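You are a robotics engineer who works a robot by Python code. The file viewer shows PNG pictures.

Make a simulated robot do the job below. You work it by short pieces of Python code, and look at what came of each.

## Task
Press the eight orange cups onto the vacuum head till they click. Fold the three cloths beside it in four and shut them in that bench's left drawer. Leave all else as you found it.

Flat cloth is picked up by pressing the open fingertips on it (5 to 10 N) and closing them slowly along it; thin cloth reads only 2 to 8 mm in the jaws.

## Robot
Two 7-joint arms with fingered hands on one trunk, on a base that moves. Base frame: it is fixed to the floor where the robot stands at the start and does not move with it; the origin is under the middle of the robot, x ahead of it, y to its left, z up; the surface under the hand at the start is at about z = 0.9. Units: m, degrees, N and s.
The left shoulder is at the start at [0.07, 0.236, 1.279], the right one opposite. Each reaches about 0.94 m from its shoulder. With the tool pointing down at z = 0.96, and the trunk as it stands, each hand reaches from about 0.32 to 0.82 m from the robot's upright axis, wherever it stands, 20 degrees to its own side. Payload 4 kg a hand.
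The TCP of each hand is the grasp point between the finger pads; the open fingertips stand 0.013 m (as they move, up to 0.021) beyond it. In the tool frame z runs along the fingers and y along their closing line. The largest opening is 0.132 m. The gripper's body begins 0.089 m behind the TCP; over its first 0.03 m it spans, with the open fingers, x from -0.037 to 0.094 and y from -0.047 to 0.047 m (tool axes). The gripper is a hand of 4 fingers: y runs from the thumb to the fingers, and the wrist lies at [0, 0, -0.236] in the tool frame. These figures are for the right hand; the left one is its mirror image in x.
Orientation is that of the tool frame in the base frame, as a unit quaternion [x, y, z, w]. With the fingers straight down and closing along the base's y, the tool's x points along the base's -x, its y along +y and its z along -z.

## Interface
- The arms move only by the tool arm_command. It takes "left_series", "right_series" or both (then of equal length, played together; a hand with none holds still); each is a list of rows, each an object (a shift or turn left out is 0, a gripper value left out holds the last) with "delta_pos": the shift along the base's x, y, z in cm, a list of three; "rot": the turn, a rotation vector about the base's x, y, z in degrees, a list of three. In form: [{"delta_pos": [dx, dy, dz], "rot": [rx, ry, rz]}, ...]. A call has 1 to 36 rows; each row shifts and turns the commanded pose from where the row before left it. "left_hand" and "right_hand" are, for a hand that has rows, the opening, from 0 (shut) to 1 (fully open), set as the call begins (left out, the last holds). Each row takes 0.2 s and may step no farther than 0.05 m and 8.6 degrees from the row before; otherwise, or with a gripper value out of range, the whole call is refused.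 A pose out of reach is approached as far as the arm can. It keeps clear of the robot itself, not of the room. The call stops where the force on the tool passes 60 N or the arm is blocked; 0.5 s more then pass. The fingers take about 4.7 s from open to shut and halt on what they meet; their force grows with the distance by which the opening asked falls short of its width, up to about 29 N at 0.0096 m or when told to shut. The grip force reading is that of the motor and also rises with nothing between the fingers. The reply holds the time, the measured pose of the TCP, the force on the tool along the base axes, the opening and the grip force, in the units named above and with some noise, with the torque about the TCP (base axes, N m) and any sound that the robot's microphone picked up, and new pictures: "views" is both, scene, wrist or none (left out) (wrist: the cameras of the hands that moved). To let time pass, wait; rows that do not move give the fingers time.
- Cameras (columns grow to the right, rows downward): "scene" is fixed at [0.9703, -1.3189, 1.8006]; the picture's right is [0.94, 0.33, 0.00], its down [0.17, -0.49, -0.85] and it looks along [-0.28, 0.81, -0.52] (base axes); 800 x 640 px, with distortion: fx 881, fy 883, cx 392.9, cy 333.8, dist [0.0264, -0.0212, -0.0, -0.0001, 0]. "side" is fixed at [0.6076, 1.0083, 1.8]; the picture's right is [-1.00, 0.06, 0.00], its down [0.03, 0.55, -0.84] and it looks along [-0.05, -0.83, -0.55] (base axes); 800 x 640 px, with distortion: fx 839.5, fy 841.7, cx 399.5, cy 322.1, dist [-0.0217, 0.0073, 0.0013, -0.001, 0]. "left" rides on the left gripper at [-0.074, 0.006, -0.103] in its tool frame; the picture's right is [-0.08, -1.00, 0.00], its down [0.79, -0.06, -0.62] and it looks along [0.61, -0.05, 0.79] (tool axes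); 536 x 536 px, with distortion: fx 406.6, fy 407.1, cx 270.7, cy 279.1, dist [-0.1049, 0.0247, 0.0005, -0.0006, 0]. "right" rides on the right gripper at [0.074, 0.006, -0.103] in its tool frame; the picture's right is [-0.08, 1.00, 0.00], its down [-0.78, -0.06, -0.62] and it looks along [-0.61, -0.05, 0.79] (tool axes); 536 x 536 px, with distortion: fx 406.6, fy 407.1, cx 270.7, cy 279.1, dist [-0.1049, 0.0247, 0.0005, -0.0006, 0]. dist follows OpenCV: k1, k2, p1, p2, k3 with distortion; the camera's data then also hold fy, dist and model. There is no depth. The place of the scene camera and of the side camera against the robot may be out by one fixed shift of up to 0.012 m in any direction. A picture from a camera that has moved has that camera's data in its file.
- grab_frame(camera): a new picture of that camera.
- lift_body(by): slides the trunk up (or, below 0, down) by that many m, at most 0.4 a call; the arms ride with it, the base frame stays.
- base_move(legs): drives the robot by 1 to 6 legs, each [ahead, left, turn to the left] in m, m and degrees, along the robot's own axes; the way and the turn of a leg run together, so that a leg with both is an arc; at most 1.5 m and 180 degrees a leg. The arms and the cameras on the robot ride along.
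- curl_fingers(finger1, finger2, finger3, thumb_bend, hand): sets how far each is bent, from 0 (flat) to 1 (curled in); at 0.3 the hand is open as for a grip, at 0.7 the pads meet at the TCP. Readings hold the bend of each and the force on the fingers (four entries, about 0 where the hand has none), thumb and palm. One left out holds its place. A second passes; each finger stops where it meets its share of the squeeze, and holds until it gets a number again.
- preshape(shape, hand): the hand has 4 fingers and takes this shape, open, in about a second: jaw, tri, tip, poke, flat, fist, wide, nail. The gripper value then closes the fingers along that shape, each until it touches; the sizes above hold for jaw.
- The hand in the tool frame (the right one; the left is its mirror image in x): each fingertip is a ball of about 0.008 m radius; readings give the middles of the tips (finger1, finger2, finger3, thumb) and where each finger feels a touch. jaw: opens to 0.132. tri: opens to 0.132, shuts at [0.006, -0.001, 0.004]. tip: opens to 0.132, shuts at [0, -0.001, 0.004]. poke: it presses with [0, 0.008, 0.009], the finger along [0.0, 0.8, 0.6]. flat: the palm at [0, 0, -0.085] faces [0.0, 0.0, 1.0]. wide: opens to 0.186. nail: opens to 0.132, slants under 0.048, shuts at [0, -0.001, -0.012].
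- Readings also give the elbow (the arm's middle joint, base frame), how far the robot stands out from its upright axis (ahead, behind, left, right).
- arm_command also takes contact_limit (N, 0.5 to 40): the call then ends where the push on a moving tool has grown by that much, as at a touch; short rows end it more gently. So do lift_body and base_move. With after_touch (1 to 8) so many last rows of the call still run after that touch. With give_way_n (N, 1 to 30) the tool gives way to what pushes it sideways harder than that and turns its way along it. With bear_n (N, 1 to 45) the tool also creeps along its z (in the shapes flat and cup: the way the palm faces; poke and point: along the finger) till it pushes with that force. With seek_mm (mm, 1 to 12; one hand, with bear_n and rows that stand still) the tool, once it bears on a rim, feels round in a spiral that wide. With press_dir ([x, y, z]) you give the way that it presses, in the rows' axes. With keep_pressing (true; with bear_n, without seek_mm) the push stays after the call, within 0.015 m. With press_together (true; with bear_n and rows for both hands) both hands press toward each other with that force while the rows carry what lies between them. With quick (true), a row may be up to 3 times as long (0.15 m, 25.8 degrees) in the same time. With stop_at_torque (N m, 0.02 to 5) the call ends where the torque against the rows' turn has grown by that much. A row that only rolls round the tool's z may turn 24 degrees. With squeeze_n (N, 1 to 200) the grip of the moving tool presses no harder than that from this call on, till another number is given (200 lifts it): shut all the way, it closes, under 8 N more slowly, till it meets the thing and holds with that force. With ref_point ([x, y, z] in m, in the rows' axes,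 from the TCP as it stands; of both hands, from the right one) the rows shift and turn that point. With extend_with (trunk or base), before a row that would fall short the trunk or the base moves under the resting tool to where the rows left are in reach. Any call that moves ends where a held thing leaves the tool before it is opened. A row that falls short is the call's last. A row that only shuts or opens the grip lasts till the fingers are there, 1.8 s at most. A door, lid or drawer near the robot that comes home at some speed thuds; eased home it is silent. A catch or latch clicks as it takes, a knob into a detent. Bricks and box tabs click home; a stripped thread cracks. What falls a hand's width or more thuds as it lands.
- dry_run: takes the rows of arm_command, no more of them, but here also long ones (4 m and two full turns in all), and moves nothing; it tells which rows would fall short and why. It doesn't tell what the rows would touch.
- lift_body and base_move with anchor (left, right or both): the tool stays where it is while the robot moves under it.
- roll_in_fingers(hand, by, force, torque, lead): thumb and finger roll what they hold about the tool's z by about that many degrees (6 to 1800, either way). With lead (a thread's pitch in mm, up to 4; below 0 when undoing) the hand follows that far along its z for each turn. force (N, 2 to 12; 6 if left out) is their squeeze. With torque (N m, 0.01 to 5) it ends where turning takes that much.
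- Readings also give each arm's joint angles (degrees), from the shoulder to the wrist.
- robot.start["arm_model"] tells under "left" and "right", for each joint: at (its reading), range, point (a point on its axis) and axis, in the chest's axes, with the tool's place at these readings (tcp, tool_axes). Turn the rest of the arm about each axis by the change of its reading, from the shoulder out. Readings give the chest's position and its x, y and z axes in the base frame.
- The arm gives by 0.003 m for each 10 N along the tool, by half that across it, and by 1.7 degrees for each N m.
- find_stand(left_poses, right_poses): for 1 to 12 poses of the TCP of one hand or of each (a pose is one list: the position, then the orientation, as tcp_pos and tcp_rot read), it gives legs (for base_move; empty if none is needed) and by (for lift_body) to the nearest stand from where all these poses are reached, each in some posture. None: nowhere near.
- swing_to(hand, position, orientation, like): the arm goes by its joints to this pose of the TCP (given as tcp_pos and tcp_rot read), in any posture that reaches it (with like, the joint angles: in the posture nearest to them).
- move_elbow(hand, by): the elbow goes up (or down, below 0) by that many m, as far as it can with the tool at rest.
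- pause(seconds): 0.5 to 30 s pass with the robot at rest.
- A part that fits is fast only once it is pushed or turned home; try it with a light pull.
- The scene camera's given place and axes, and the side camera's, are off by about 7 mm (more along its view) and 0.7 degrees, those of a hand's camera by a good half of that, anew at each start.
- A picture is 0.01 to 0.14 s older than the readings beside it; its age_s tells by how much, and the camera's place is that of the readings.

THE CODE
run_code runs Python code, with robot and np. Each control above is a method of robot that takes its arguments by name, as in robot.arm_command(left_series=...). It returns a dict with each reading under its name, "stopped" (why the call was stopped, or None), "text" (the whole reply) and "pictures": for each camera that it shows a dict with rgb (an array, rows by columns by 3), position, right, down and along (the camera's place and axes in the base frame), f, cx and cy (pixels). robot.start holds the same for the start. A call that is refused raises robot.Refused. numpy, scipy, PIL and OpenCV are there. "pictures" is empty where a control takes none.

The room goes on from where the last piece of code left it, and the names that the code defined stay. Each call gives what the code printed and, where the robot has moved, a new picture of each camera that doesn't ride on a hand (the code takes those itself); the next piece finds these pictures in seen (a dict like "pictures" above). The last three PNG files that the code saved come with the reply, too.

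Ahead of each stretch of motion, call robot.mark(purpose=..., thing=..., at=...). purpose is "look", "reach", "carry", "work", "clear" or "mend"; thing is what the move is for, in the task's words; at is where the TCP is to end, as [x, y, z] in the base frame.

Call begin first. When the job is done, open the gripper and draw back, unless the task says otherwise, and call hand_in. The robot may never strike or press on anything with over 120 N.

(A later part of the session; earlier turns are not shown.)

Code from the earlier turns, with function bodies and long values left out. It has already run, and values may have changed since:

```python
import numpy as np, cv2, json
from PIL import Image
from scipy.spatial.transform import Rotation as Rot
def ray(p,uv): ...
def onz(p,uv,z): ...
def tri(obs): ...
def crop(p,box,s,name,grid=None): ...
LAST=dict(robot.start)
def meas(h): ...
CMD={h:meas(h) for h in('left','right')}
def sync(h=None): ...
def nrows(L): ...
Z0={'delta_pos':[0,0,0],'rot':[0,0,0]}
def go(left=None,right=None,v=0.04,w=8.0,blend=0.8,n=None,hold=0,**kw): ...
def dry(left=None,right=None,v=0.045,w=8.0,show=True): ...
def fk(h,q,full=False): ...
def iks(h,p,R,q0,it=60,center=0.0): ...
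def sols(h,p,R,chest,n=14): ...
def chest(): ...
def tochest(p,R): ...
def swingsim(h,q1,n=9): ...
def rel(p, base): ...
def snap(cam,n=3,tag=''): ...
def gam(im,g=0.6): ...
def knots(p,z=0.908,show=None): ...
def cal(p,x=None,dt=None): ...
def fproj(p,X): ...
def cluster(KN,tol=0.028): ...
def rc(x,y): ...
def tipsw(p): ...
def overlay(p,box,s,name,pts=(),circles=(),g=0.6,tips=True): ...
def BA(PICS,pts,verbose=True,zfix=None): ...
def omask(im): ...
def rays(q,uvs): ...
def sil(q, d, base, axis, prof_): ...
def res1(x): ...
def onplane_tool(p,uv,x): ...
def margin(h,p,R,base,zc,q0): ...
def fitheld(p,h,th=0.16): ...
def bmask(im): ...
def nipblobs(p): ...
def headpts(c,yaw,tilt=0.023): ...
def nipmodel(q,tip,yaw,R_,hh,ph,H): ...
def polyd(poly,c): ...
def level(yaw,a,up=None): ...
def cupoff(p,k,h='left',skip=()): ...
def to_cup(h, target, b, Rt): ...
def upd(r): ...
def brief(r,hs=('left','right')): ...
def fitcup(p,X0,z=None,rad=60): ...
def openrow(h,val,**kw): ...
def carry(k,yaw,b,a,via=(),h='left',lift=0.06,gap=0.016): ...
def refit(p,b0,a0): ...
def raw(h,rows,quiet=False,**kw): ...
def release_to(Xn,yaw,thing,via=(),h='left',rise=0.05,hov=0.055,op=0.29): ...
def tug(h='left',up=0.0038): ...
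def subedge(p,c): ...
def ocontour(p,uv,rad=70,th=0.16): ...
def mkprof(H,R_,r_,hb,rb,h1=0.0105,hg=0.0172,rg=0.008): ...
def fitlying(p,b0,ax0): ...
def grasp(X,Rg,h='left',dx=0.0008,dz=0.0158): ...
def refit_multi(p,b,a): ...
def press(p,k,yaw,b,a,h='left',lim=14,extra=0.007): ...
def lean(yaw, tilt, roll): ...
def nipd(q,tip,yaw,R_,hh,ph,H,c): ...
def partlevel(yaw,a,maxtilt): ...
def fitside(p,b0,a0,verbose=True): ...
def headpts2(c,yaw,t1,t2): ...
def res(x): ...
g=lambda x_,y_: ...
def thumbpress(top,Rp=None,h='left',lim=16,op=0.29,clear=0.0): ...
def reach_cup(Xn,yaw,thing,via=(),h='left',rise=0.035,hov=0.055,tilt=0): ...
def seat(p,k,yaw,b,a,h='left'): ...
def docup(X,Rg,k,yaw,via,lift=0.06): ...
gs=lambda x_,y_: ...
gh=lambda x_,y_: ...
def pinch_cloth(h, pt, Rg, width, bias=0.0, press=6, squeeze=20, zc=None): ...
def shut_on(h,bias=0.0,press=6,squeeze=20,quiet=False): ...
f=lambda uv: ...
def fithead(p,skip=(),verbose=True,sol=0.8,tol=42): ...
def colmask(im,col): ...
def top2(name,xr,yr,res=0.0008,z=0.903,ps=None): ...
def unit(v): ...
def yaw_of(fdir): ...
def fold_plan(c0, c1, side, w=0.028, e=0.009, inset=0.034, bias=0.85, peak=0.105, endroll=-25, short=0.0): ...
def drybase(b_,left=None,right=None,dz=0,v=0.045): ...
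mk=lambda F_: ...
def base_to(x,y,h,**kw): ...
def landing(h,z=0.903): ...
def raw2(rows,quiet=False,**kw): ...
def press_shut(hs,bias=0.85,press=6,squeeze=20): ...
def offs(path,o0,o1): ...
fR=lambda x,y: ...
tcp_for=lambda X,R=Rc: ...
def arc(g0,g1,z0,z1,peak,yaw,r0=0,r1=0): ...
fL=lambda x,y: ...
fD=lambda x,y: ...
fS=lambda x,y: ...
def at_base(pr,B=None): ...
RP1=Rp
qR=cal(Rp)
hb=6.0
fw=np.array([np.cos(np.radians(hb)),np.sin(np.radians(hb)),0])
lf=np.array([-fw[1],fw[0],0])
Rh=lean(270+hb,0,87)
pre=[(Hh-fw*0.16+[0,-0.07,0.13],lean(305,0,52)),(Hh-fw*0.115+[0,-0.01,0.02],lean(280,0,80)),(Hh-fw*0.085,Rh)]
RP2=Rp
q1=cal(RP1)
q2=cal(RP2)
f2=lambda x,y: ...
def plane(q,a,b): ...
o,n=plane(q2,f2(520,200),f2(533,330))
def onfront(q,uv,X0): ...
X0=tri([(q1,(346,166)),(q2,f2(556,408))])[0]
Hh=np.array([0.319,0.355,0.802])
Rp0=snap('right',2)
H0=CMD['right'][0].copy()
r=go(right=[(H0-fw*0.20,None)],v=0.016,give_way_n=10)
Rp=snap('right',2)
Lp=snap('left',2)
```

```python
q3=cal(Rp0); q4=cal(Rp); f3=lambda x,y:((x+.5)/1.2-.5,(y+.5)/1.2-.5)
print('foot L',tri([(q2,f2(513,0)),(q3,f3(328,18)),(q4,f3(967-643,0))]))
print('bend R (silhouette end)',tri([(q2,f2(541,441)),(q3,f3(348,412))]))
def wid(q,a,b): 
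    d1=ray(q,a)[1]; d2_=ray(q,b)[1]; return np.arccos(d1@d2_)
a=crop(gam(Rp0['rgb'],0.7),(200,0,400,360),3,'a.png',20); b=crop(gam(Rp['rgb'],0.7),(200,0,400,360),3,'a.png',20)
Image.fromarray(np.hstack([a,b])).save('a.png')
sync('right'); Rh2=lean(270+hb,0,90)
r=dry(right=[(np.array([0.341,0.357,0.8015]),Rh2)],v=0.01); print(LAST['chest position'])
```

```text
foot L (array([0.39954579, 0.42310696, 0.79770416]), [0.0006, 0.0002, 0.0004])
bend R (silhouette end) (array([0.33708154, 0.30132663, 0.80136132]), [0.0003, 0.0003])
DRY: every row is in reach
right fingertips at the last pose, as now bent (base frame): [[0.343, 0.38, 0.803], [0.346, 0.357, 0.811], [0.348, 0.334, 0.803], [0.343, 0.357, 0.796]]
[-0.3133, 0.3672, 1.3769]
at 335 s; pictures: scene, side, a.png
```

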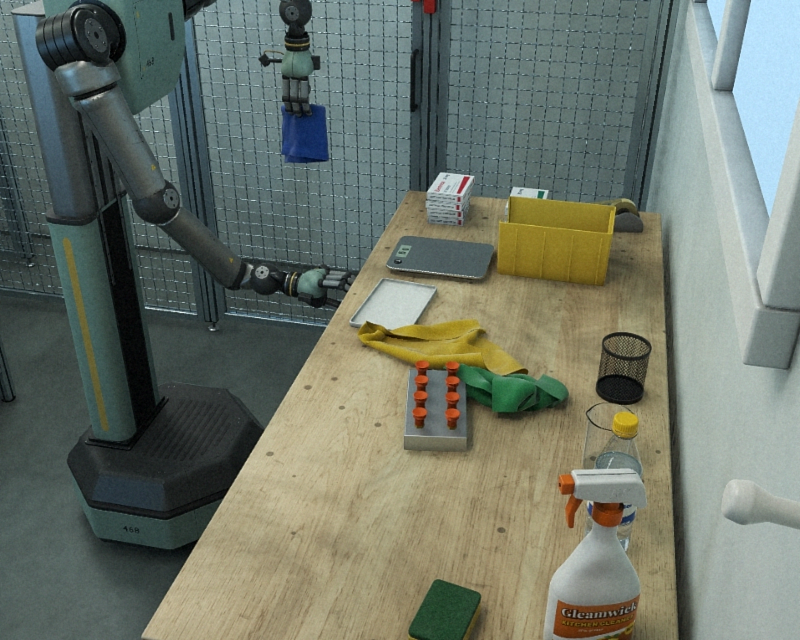

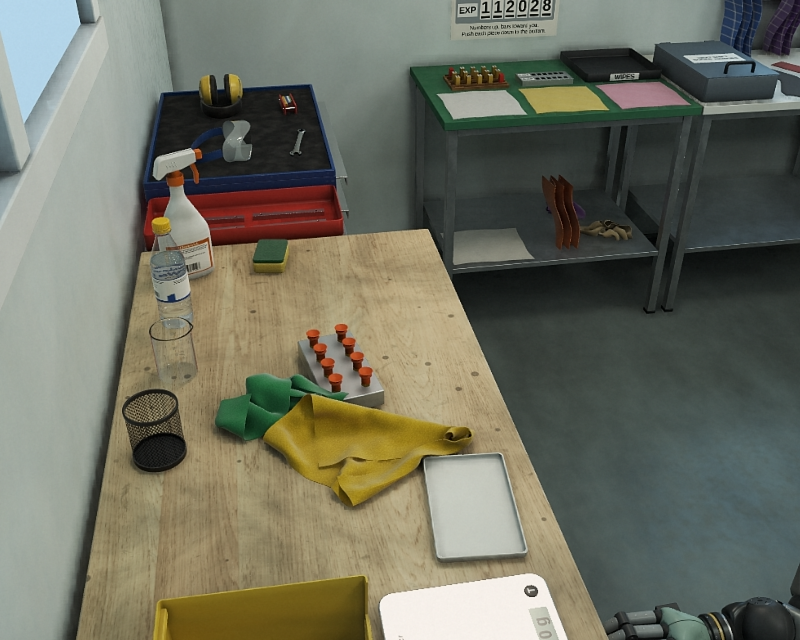

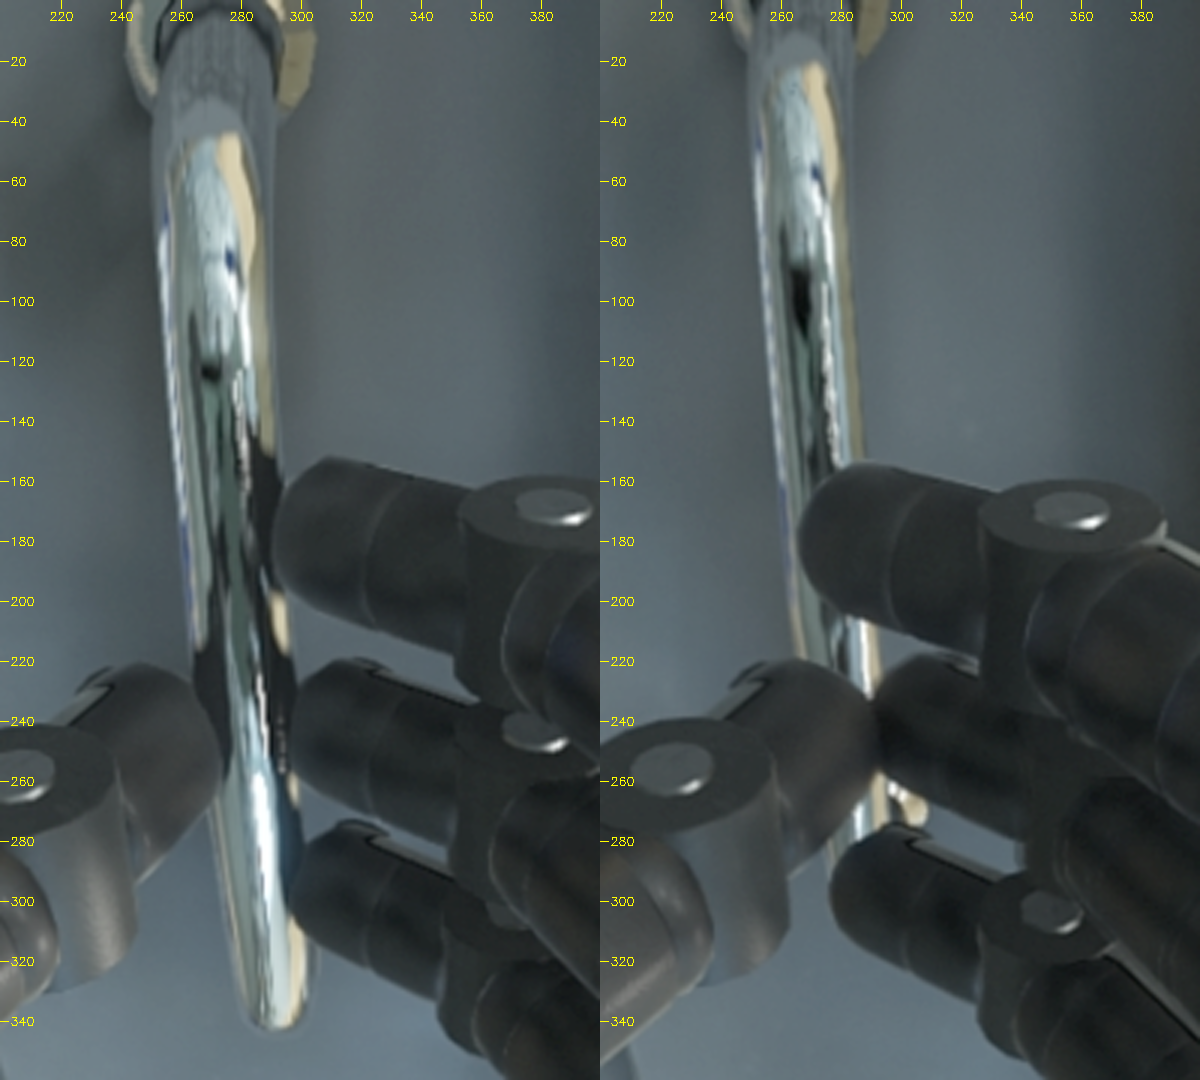

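```python
robot.mark(purpose='mend',thing="take the left drawer's handle again, deeper",at=[0.347,0.358,0.801])
tg=np.array([0.347,0.357,0.8008])
r=dry(right=[(tg,Rh2)],v=0.01); assert 'every row' in r['text']
r=openrow('right',0.026/0.132)
r=go(right=[(np.array([0.315,0.353,0.8008]),Rh2),(tg,Rh2)],v=0.008,contact_limit=6)
r=raw('right',[Z0],right_hand=0.0,squeeze_n=200)
Rp0=snap('right',2); overlay(Rp0,(0,0,536,536),1.7,'a.png',g=0.7); print(LAST['right_fingertips'],LAST['chest position'])
```

```text
DRY: every row is in reach
right fingertips at the last pose, as now bent (base frame): [[0.349, 0.38, 0.802], [0.352, 0.357, 0.81], [0.354, 0.334, 0.802], [0.349, 0.357, 0.795]]
right pos [0.3457 0.3574 0.8005] err mm [ 1.3 -0.4  0.3] dR 0.2 F [-0.1, 0.1, 0.1] w 0.0252 g 0.1 ff [0.1, 0.0, 0.0, 0.0, 0.0, 0.0] q [30, -8, -145, 3, 43, -52, 118]
  t 340.2 stopped None 
right pos [0.3461 0.3571 0.8005] err mm [ 0.9 -0.1  0.3] dR 0.2 F [0.2, -0.2, 0.0] w 0.0 g 5.2 ff [0.1, 0.0, 0.1, 0.0, 0.1, 0.0] q [30, -8, -145, 3, 43, -52, 118]
  t 341.8 stopped None 
[[0.0225, 0.0011, 0.0039], [0.0005, 0.0069, 0.0063], [-0.0237, 0.0012, 0.0039], [-0.0003, -0.0066, 0.0032]] [-0.3138, 0.3666, 1.3769]
at 342 s; pictures: scene, side, a.png
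```

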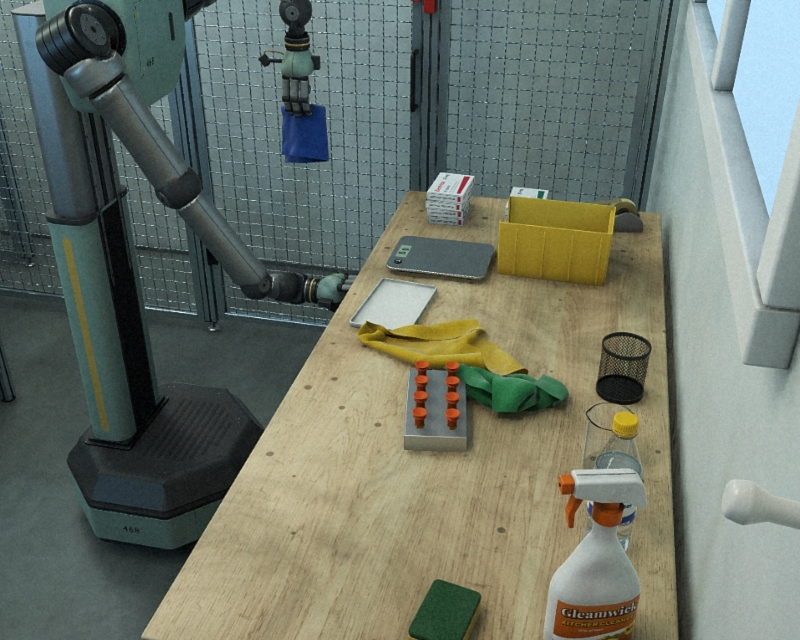

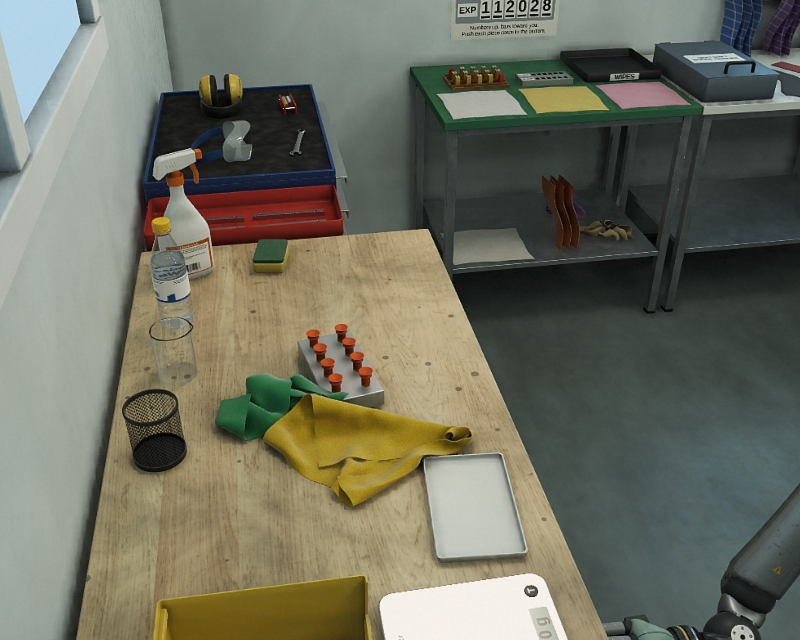

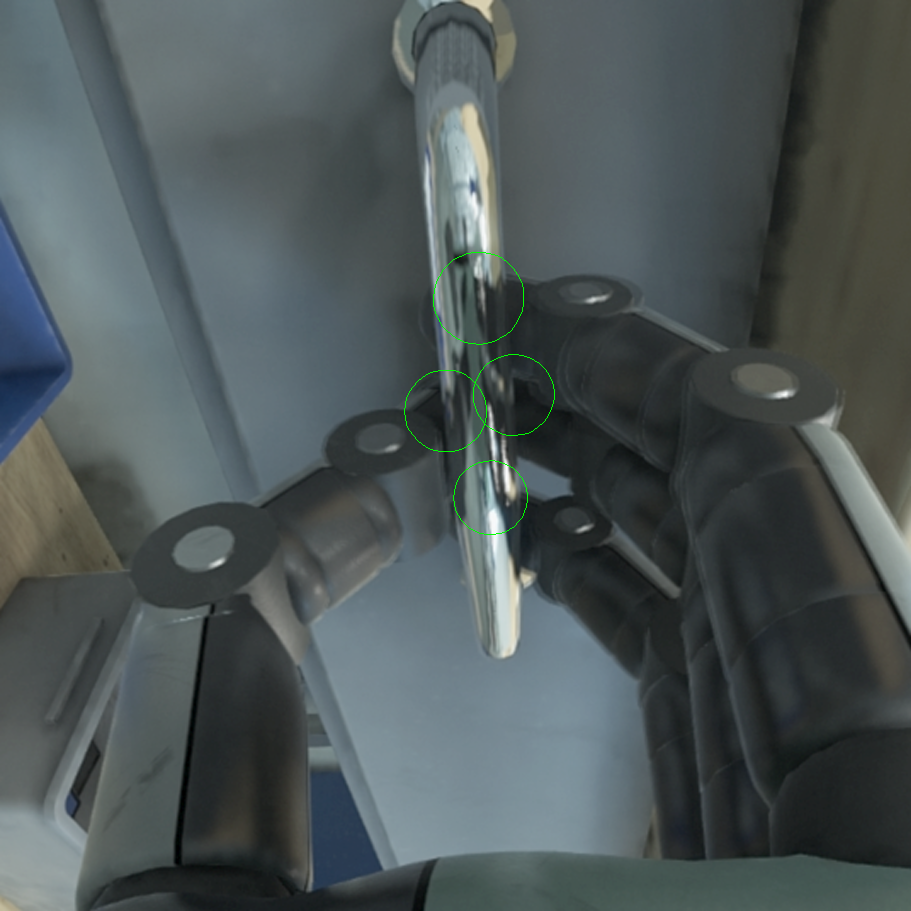

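```python
sync('right'); H0=CMD['right'][0].copy()
r=dry(right=[(H0-fw*0.30,None)],v=0.015); assert 'every row' in r['text']
robot.mark(purpose='work',thing="pull the bench's left drawer open",at=list((H0-fw*0.29).round(3)))
r=go(right=[(H0-fw*0.045,None)],v=0.005,contact_limit=32)
Rp=snap('right',2); overlay(Rp,(0,0,536,536),1.7,'a.png',g=0.7)
```

```text
DRY: every row is in reach
right fingertips at the last pose, as now bent (base frame): [[0.048, 0.348, 0.799], [0.053, 0.325, 0.808], [0.053, 0.302, 0.799], [0.049, 0.325, 0.795]]
right pos [0.3032 0.3526 0.8005] err mm [-1.9 -0.2  0. ] dR 0.3 F [3.9, 1.5, -0.1] w 0.0 g 29.1 ff [3.2, 0.0, 3.5, 0.1, 4.6, 0.0] q [30, -3, -137, 17, 64, -52, 96]
  t 344.5 stopped None
at 345 s; pictures: scene, side, a.png
```

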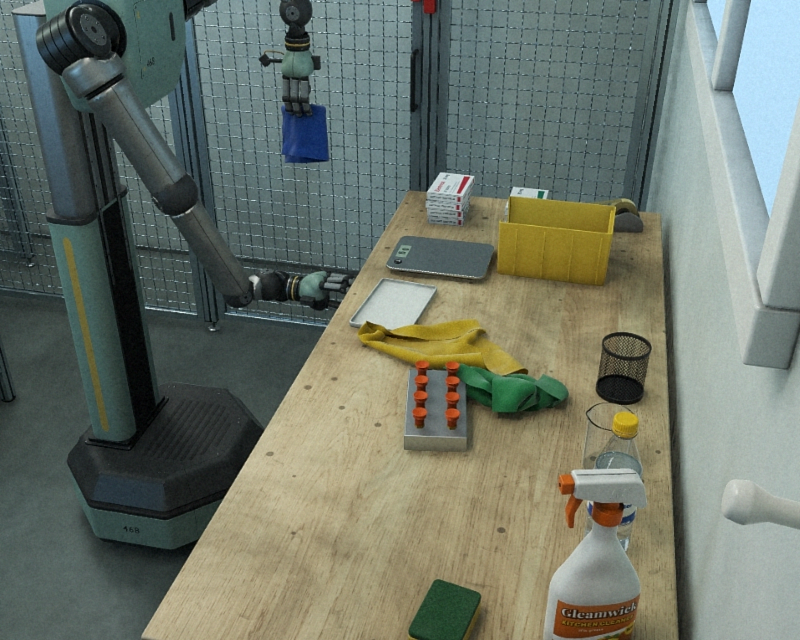

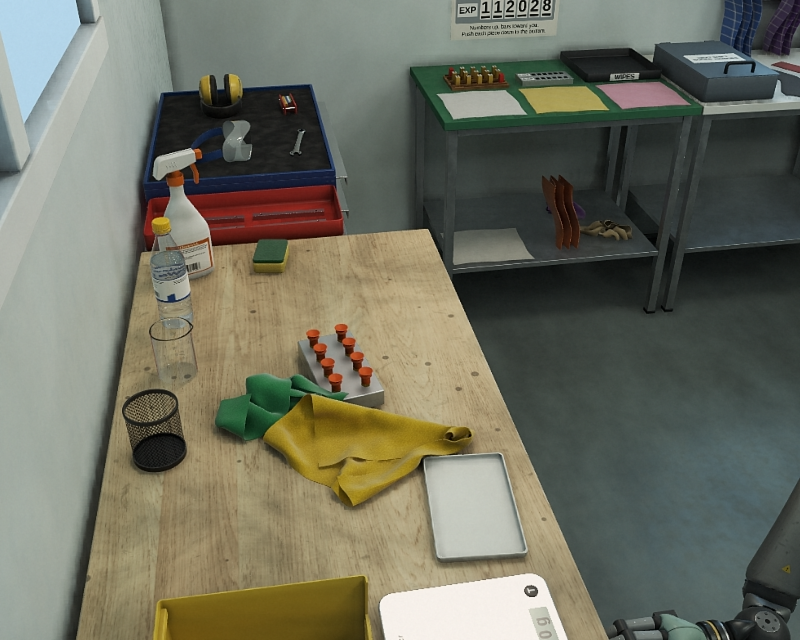

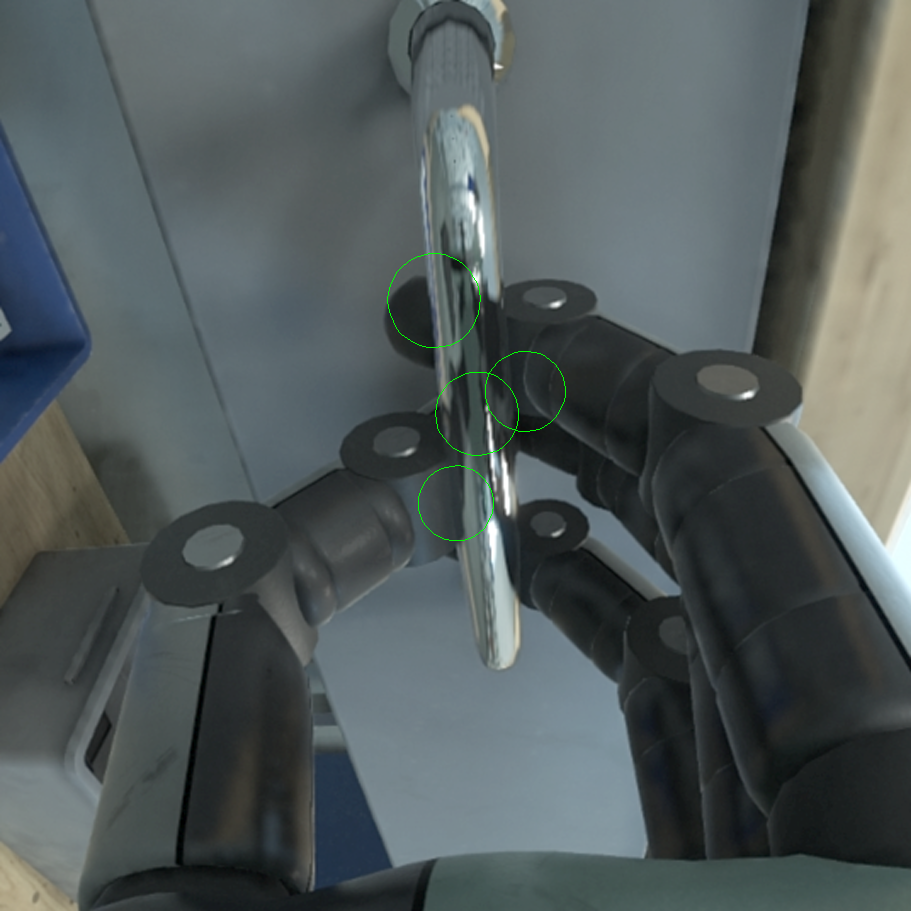

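```python
r=go(right=[(H0-fw*0.235,None)],v=0.017,give_way_n=10)
if not r['stopped']:
    r=go(right=[(CMD['right'][0]-fw*0.06,None)],v=0.006,contact_limit=14)
print('pulled',(H0-meas('right')[0])@fw,(H0-meas('right')[0])@lf)
Lp=snap('left',3); overlay(Lp,(0,0,536,536),1.7,'a.png',g=0.7)
```

```text
right pos [0.2199 0.3441 0.7999] err mm [-107.5  -11.6    0.6] dR 0.4 F [2.4, 0.8, 0.2] w 0.0 g 28.6 ff [2.8, 0.0, 3.5, 0.0, 4.2, 0.0] q [26, 0, -138, 28, 84, -54, 76]
  t 346.3 stopped None right hand out of reach, approached as far as the arm can: row 6 (row 6: joint 3, 5 at its end (1 is at the shoulder); short by 0.003 m and 0.0 degrees)
right pos [0.2198 0.344  0.7998] err mm [-59.6  -6.2   0.1] dR 0.2 F [4.0, -0.1, 2.3] w 0.0 g 29.4 ff [3.8, 0.0, 4.0, 0.0, 4.3, 0.1] q [28, -1, -147, 28, 84, -63, 80]
  t 347.1 stopped None right hand out of reach, approached as far as the arm can: row 2 (row 2: joint 3, 5 at its end (1 is at the shoulder); short by 0.006 m and 0.0 degrees)
pulled 0.12697743825381919 -0.00017370808138025452
at 347 s; pictures: scene, side, a.png
```

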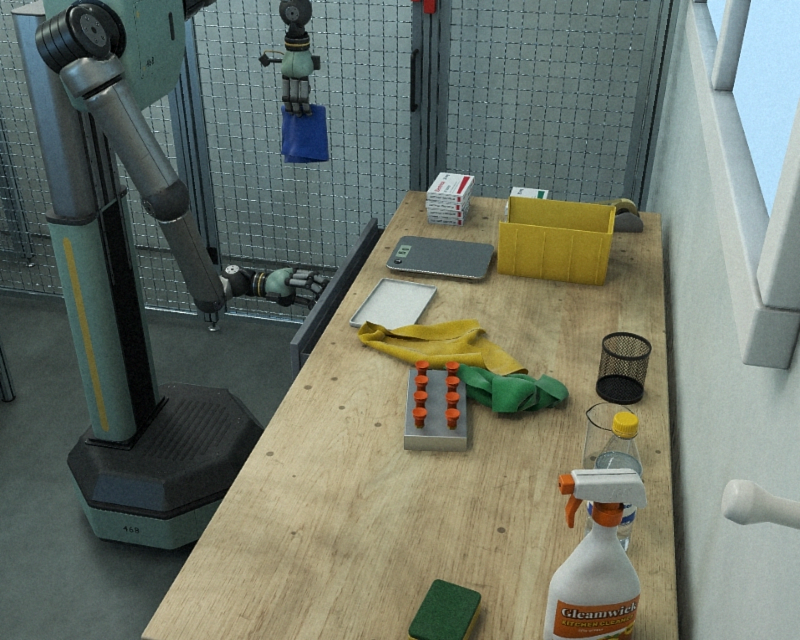

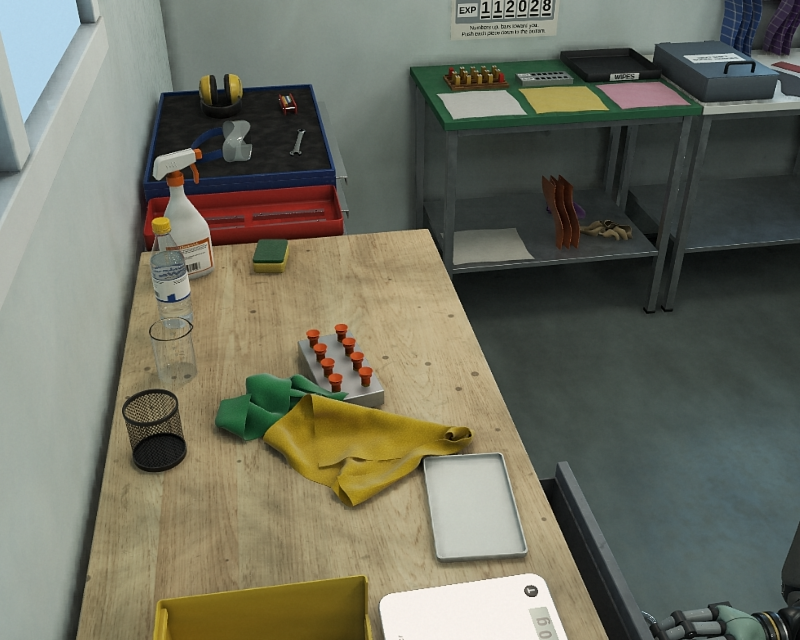

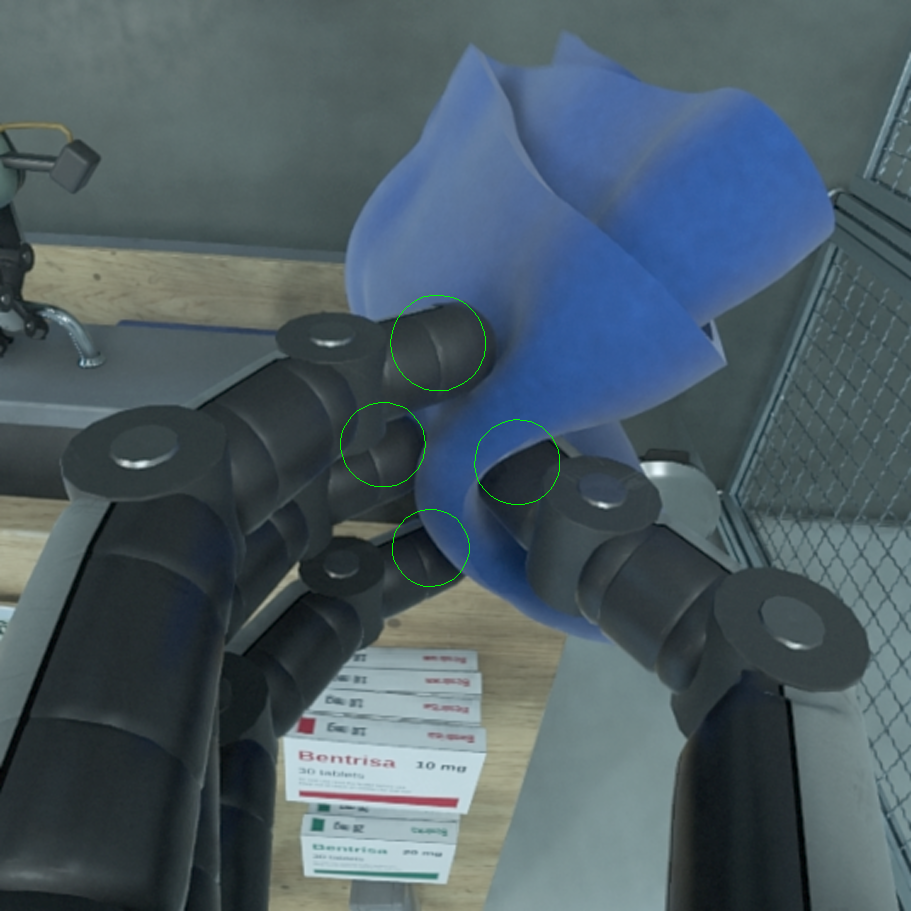

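```python
sync('right'); P0,R0_=CMD['right']; bar=P0-R0_.apply([0,0,0.017])
def onbar(s_,roll): 
    R=lean(270+hb,0,roll); return (bar-fw*s_+R.apply([0,0,0.017]),R)
PP=[onbar(0.015,80),onbar(0.06,66),onbar(0.115,58)]
r=dry(right=PP+[onbar(0.17,56)],v=0.012,w=4)
q=np.array(LAST['right_joint angles'],float)
for p,R in PP+[onbar(0.17,56)]:
    m,q=margin('right',p,R,LAST['robot x, y, heading'],LAST['chest position'][2],q); print(round(m),np.round(q))
print(LAST['right_elbow'])
```

```text
DRY: right hand would fall short: row 2, 3, 4, 5, 6, 7, 8, 9, 10, 11, 12, 13, 14, 15, 16, 17 (row 2: joint 3, 5 at its end (1 is at the shoulder); short by 0.004 m and 2.0 degrees; another posture of the arm reaches the last pose; with extend_with the robot looks for a place from which the rows are in reach)
right fingertips at the last pose, as now bent (base frame): [[0.039, 0.348, 0.782], [0.057, 0.327, 0.793], [0.045, 0.303, 0.782], [0.046, 0.326, 0.789]]
-1 [  36.    4. -147.   50.   84.  -67.   74.]
-1 [  45.    9. -147.   75.   84.  -72.   68.]
-1 [  46.   12. -147.   87.   84.  -75.   65.]
-1 [  43.   13. -147.   90.   84.  -74.   64.]
[-0.083, 0.18, 1.0592]
at 347 s; pictures: scene, side
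```

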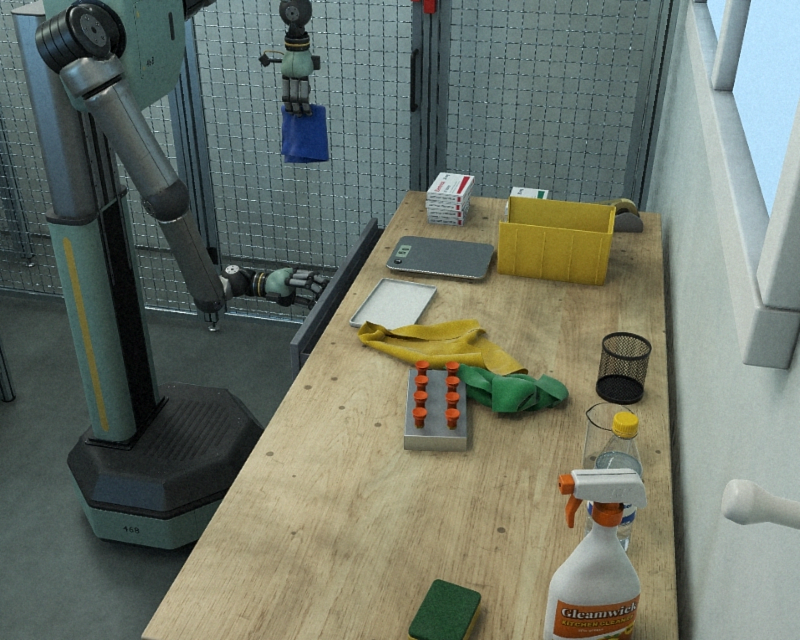

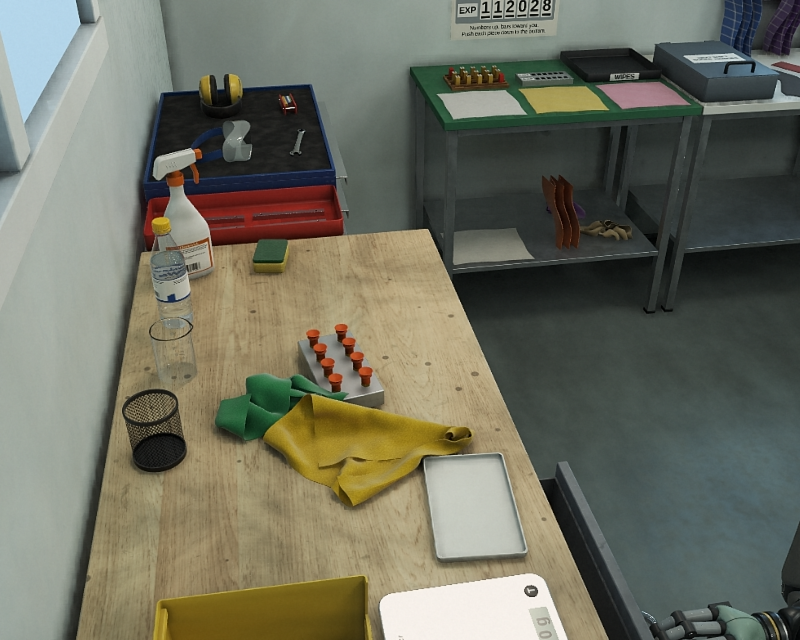

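```python
r=upd(robot.move_elbow(hand='right',by=-0.07)); sync('right'); brief(r,['right']); print(LAST['right_elbow'])
P0,R0_=CMD['right']; bar=P0-R0_.apply([0,0,0.017])
PP=[onbar(0.02,84),onbar(0.06,75),onbar(0.115,68)]
r=dry(right=PP+[onbar(0.17,66)],v=0.012,w=4)
```

```text
right pos [0.2198 0.344  0.7997] err mm [0. 0. 0.] dR 0.0 F [4.1, 0.0, 2.2] w 0.0 g 29.3 ff [3.7, 0.1, 4.8, 0.0, 4.8, 0.1] q [28, -1, -147, 28, 84, -63, 80]
  t 347.9 stopped None right hand out of reach, approached as far as the arm can: row 1
[-0.083, 0.18, 1.0592]
DRY: right hand would fall short: row 1, 2, 3, 4, 5, 6, 7, 8, 9, 10, 11, 12, 13, 14, 15, 16 (row 1: joint 3, 5 at its end (1 is at the shoulder); short by 0.003 m and 1.0 degrees; another posture of the arm reaches the last pose; with extend_with the robot looks for a place from which the rows are in reach)
right fingertips at the last pose, as now bent (base frame): [[0.042, 0.348, 0.784], [0.058, 0.327, 0.797], [0.047, 0.303, 0.784], [0.047, 0.326, 0.791]]
at 348 s; pictures: scene, side
```

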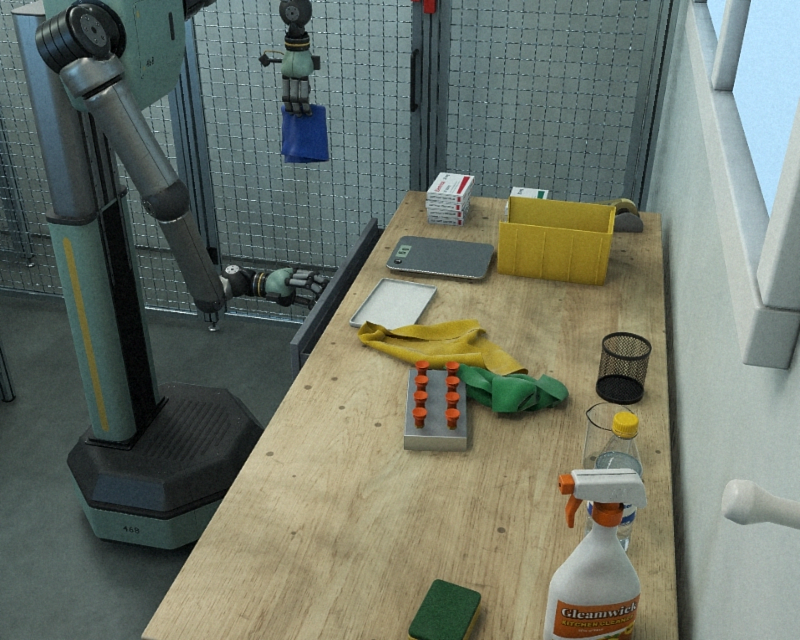

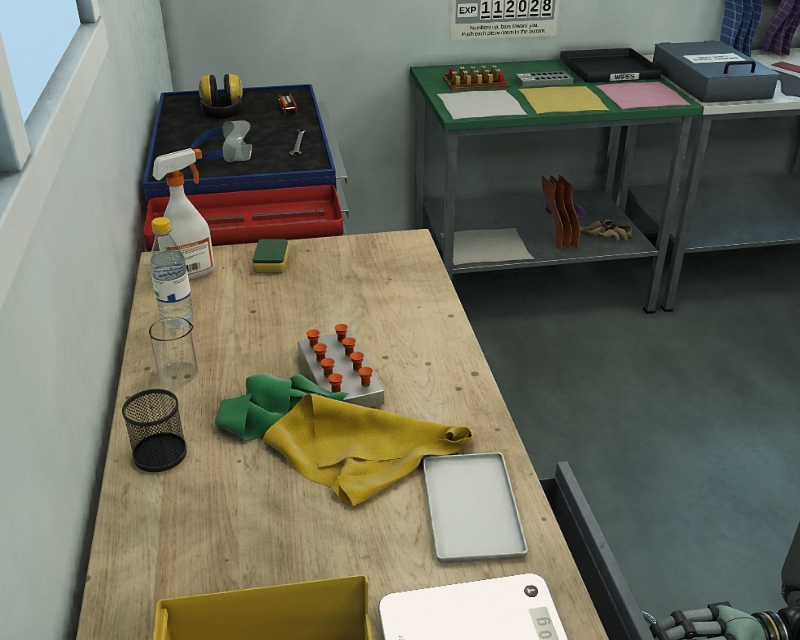

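```python
def ik_fix(h,p,R,q0,j,val,it=40):
    q=np.array(q0,float); q[j]=val; Rm=R.as_matrix()
    for k in range(it):
        P_,RR,pts,axs=fk(h,q,True); e=np.r_[p-P_,0.3*Rot.from_matrix(Rm@RR.T).as_rotvec()]
        J=np.vstack([np.cross(axs,P_-pts).T,0.3*axs.T]); J[:,j]=0
        dq=np.degrees(J.T@np.linalg.solve(J@J.T+1e-6*np.eye(6),e)); s=np.abs(dq).max()
        q+=dq*min(1,10/max(s,1e-9))
        if np.linalg.norm(e)<1e-5: break
    return q,np.linalg.norm(e)
qn=np.array(LAST['right_joint angles'],float); pc,Rc_=tochest(P0,R0_); off=fk('right',qn)[0]-pc
def scan(nm,p,R):
    pc,Rc_=tochest(p,R); q=qn.copy(); out=[]
    for v in (-147,-130,-115,-100,-85,-70,-55):
        q,e=ik_fix('right',pc+off,Rc_,q,2,v); out.append(round(q[4]) if e<1e-3 else None)
    print(nm,out,np.round(q))
scan('now',P0,R0_)
for dy in (-10,10): scan(f'yaw{dy}',P0,Rot.from_euler('z',dy,degrees=True)*R0_)
scan('pitch down10',*onbar(0,80)); scan('pitch up',*onbar(0,96))
scan('trunk up 2',P0-[0,0,0.02],R0_); scan('trunk dn 3',P0+[0,0,0.03],R0_); scan('base back 3',P0+fw*0.03,R0_)
```

```text
now [84, 84, 83, 81, 78, 71, 62] [  2.   1. -55.  48.  62.  20.  37.]
yaw-10 [78, 80, 80, None, None, 80, 79] [ 15. -20. -55.   4.  79.  19.  60.]
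yaw10 [85, 84, 81, 77, 71, 63, 52] [  1.   9. -55.  56.  52.  23.  35.]
pitch down10 [85, 84, 81, 76, 71, 63, 54] [ -1.   8. -55.  66.  54.   5.  28.]
pitch up [72, None, None, None, None, None, None] [  9.  -9. -55.  22.  73.  30.  54.]
trunk up 2 [74, 75, None, None, None, 74, 65] [  6.  -4. -55.  33.  65.  24.  45.]
trunk dn 3 [96, 92, 89, 84, 78, 70, 60] [ -0.   6. -55.  61.  60.  16.  30.]
base back 3 [76, 78, 78, 77, 75, 70, 61] [  7.  -1. -55.  42.  61.  20.  40.]
at 348 s; pictures: none, as the robot has not moved
```

```python
r=upd(robot.lift_body(by=0.011,anchor='right')); sync(); brief(r,['right'])
r=upd(robot.move_elbow(hand='right',by=-0.06)); sync(); brief(r,['right']); print(LAST['right_elbow'])
P0,R0_=CMD['right']; bar=P0-R0_.apply([0,0,0.017])
PP=[onbar(0.02,85),onbar(0.06,77),onbar(0.115,70)]
r=dry(right=PP+[onbar(0.17,68)],v=0.012,w=4)
```

```text
right pos [0.2199 0.3441 0.7995] err mm [0. 0. 0.] dR 0.0 F [3.8, 0.0, 2.3] w 0.0 g 29.1 ff [3.7, 0.1, 4.8, 0.0, 4.6, 0.1] q [26, -2, -146, 23, 79, -61, 85]
  t 349.0 stopped None 
right pos [0.2186 0.3457 0.7998] err mm [0. 0. 0.] dR 0.0 F [2.1, 2.1, 0.2] w 0.0 g 29.4 ff [2.2, 0.0, 4.6, 0.1, 5.7, 0.0] q [10, -2, -73, 32, 74, 8, 54]
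  t 351.4 stopped None right hand out of reach, approached as far as the arm can: row 1
[-0.157, 0.189, 1.048]
DRY: every row is in reach
right fingertips at the last pose, as now bent (base frame): [[0.042, 0.348, 0.783], [0.058, 0.327, 0.798], [0.047, 0.302, 0.783], [0.047, 0.326, 0.792]]
at 352 s; pictures: scene, side
```

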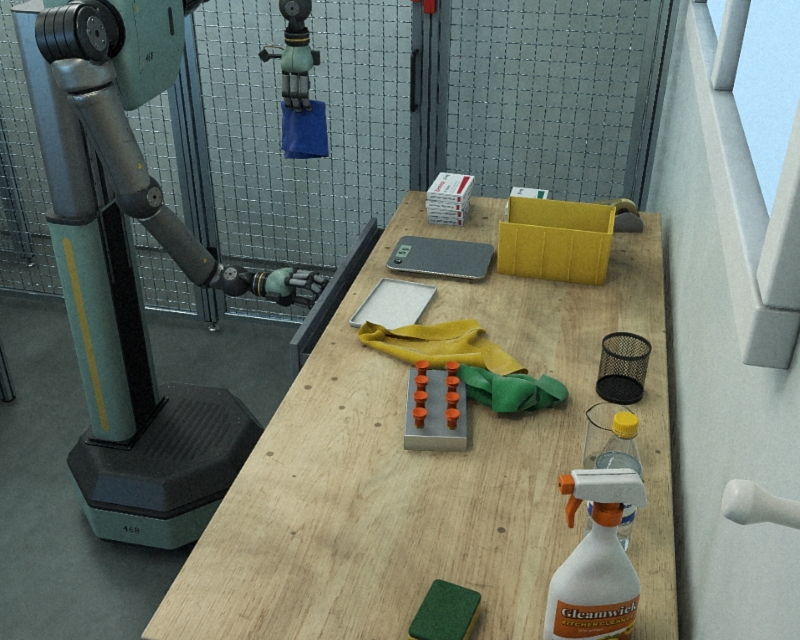

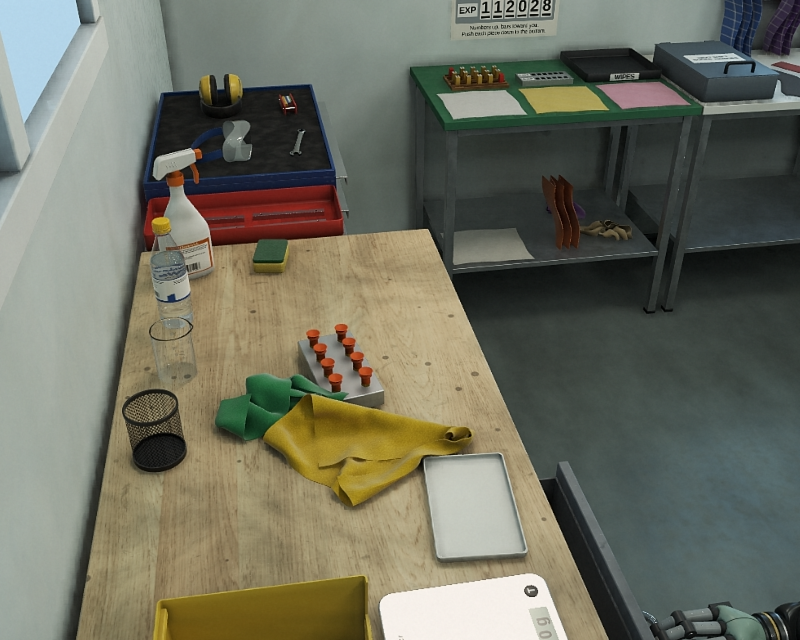

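```python
PP=[onbar(0.03,86),onbar(0.11,78)]
r=go(right=PP,v=0.015,w=4)
if not r['stopped'] and 'out of reach' not in r['text']:
    r=go(right=[onbar(0.168,76)],v=0.006,contact_limit=14)
print('pulled',(H0-meas('right')[0])@fw,(H0-meas('right')[0])@lf)
Lp=snap('left',3); overlay(Lp,(0,0,536,536),1.7,'a.png',g=0.6)
```

```text
right pos [0.1086 0.3339 0.7953] err mm [0.2 0.3 1. ] dR 0.3 F [3.2, 3.5, -0.7] w 0.0 g 29.0 ff [1.7, 0.1, 2.8, 0.0, 8.3, 0.1] q [-6, 12, -70, 70, 69, 2, 31]
  t 355.2 stopped None 
right pos [0.0506 0.3279 0.7943] err mm [0.4 0.2 1.4] dR 0.3 F [3.4, 3.3, 0.0] w 0.0 g 29.4 ff [1.6, 0.0, 2.6, 0.1, 8.2, 0.1] q [-16, 13, -65, 76, 68, 7, 26]
  t 358.2 stopped None 
pulled 0.29693345120874026 -0.001848121550838077
at 359 s; pictures: scene, side, a.png
```

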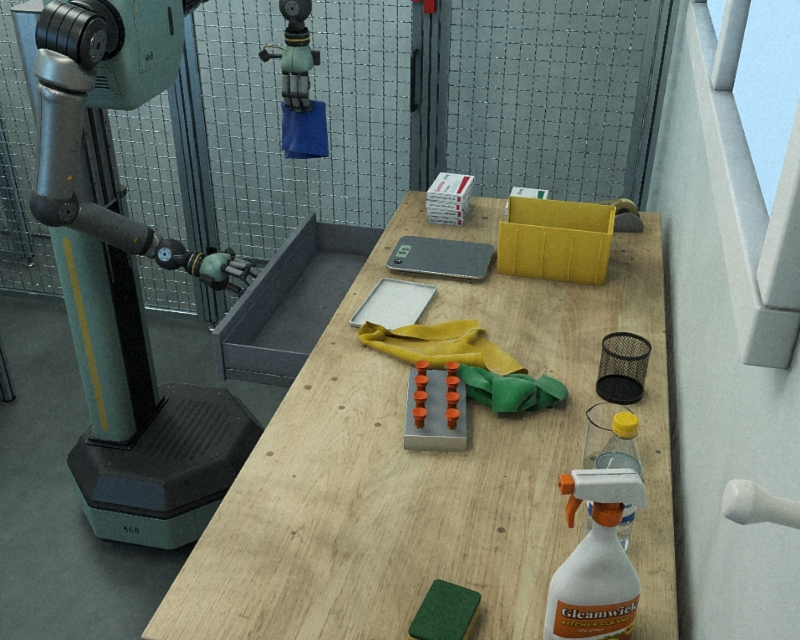

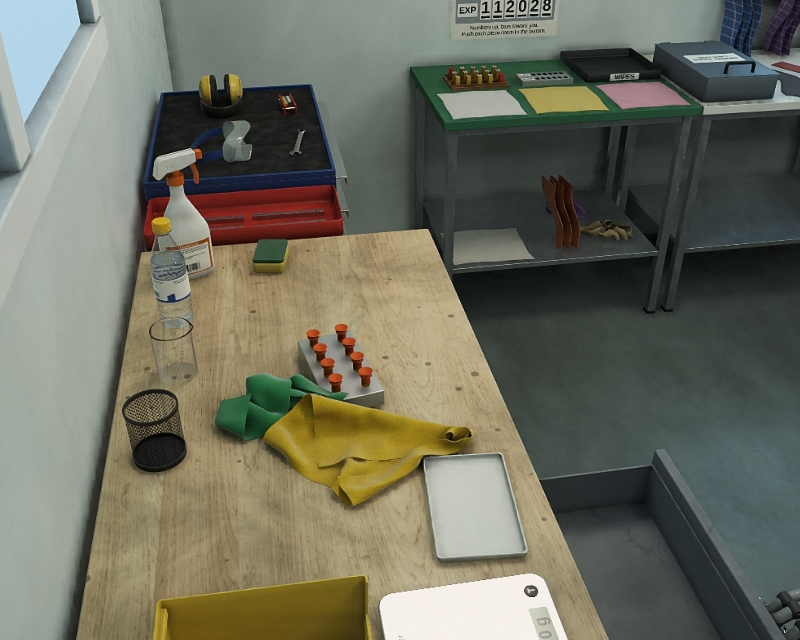

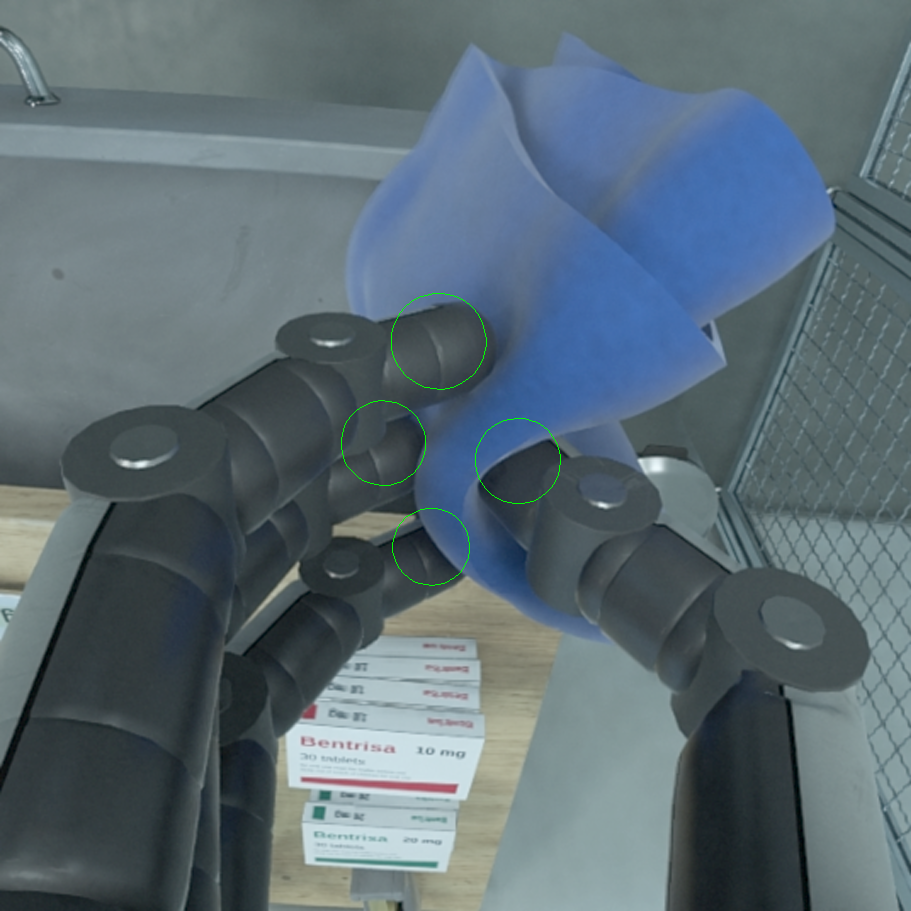

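```python
S=snap('scene',6);D=snap('side',6)
crop(gam(S['rgb'],0.55),(200,200,400,400),5,'a.png',10); crop(gam(D['rgb'],0.55),(530,440,800,640),4,'b.png',10)
```

```text
at 359 s; pictures: a.png, b.png
```

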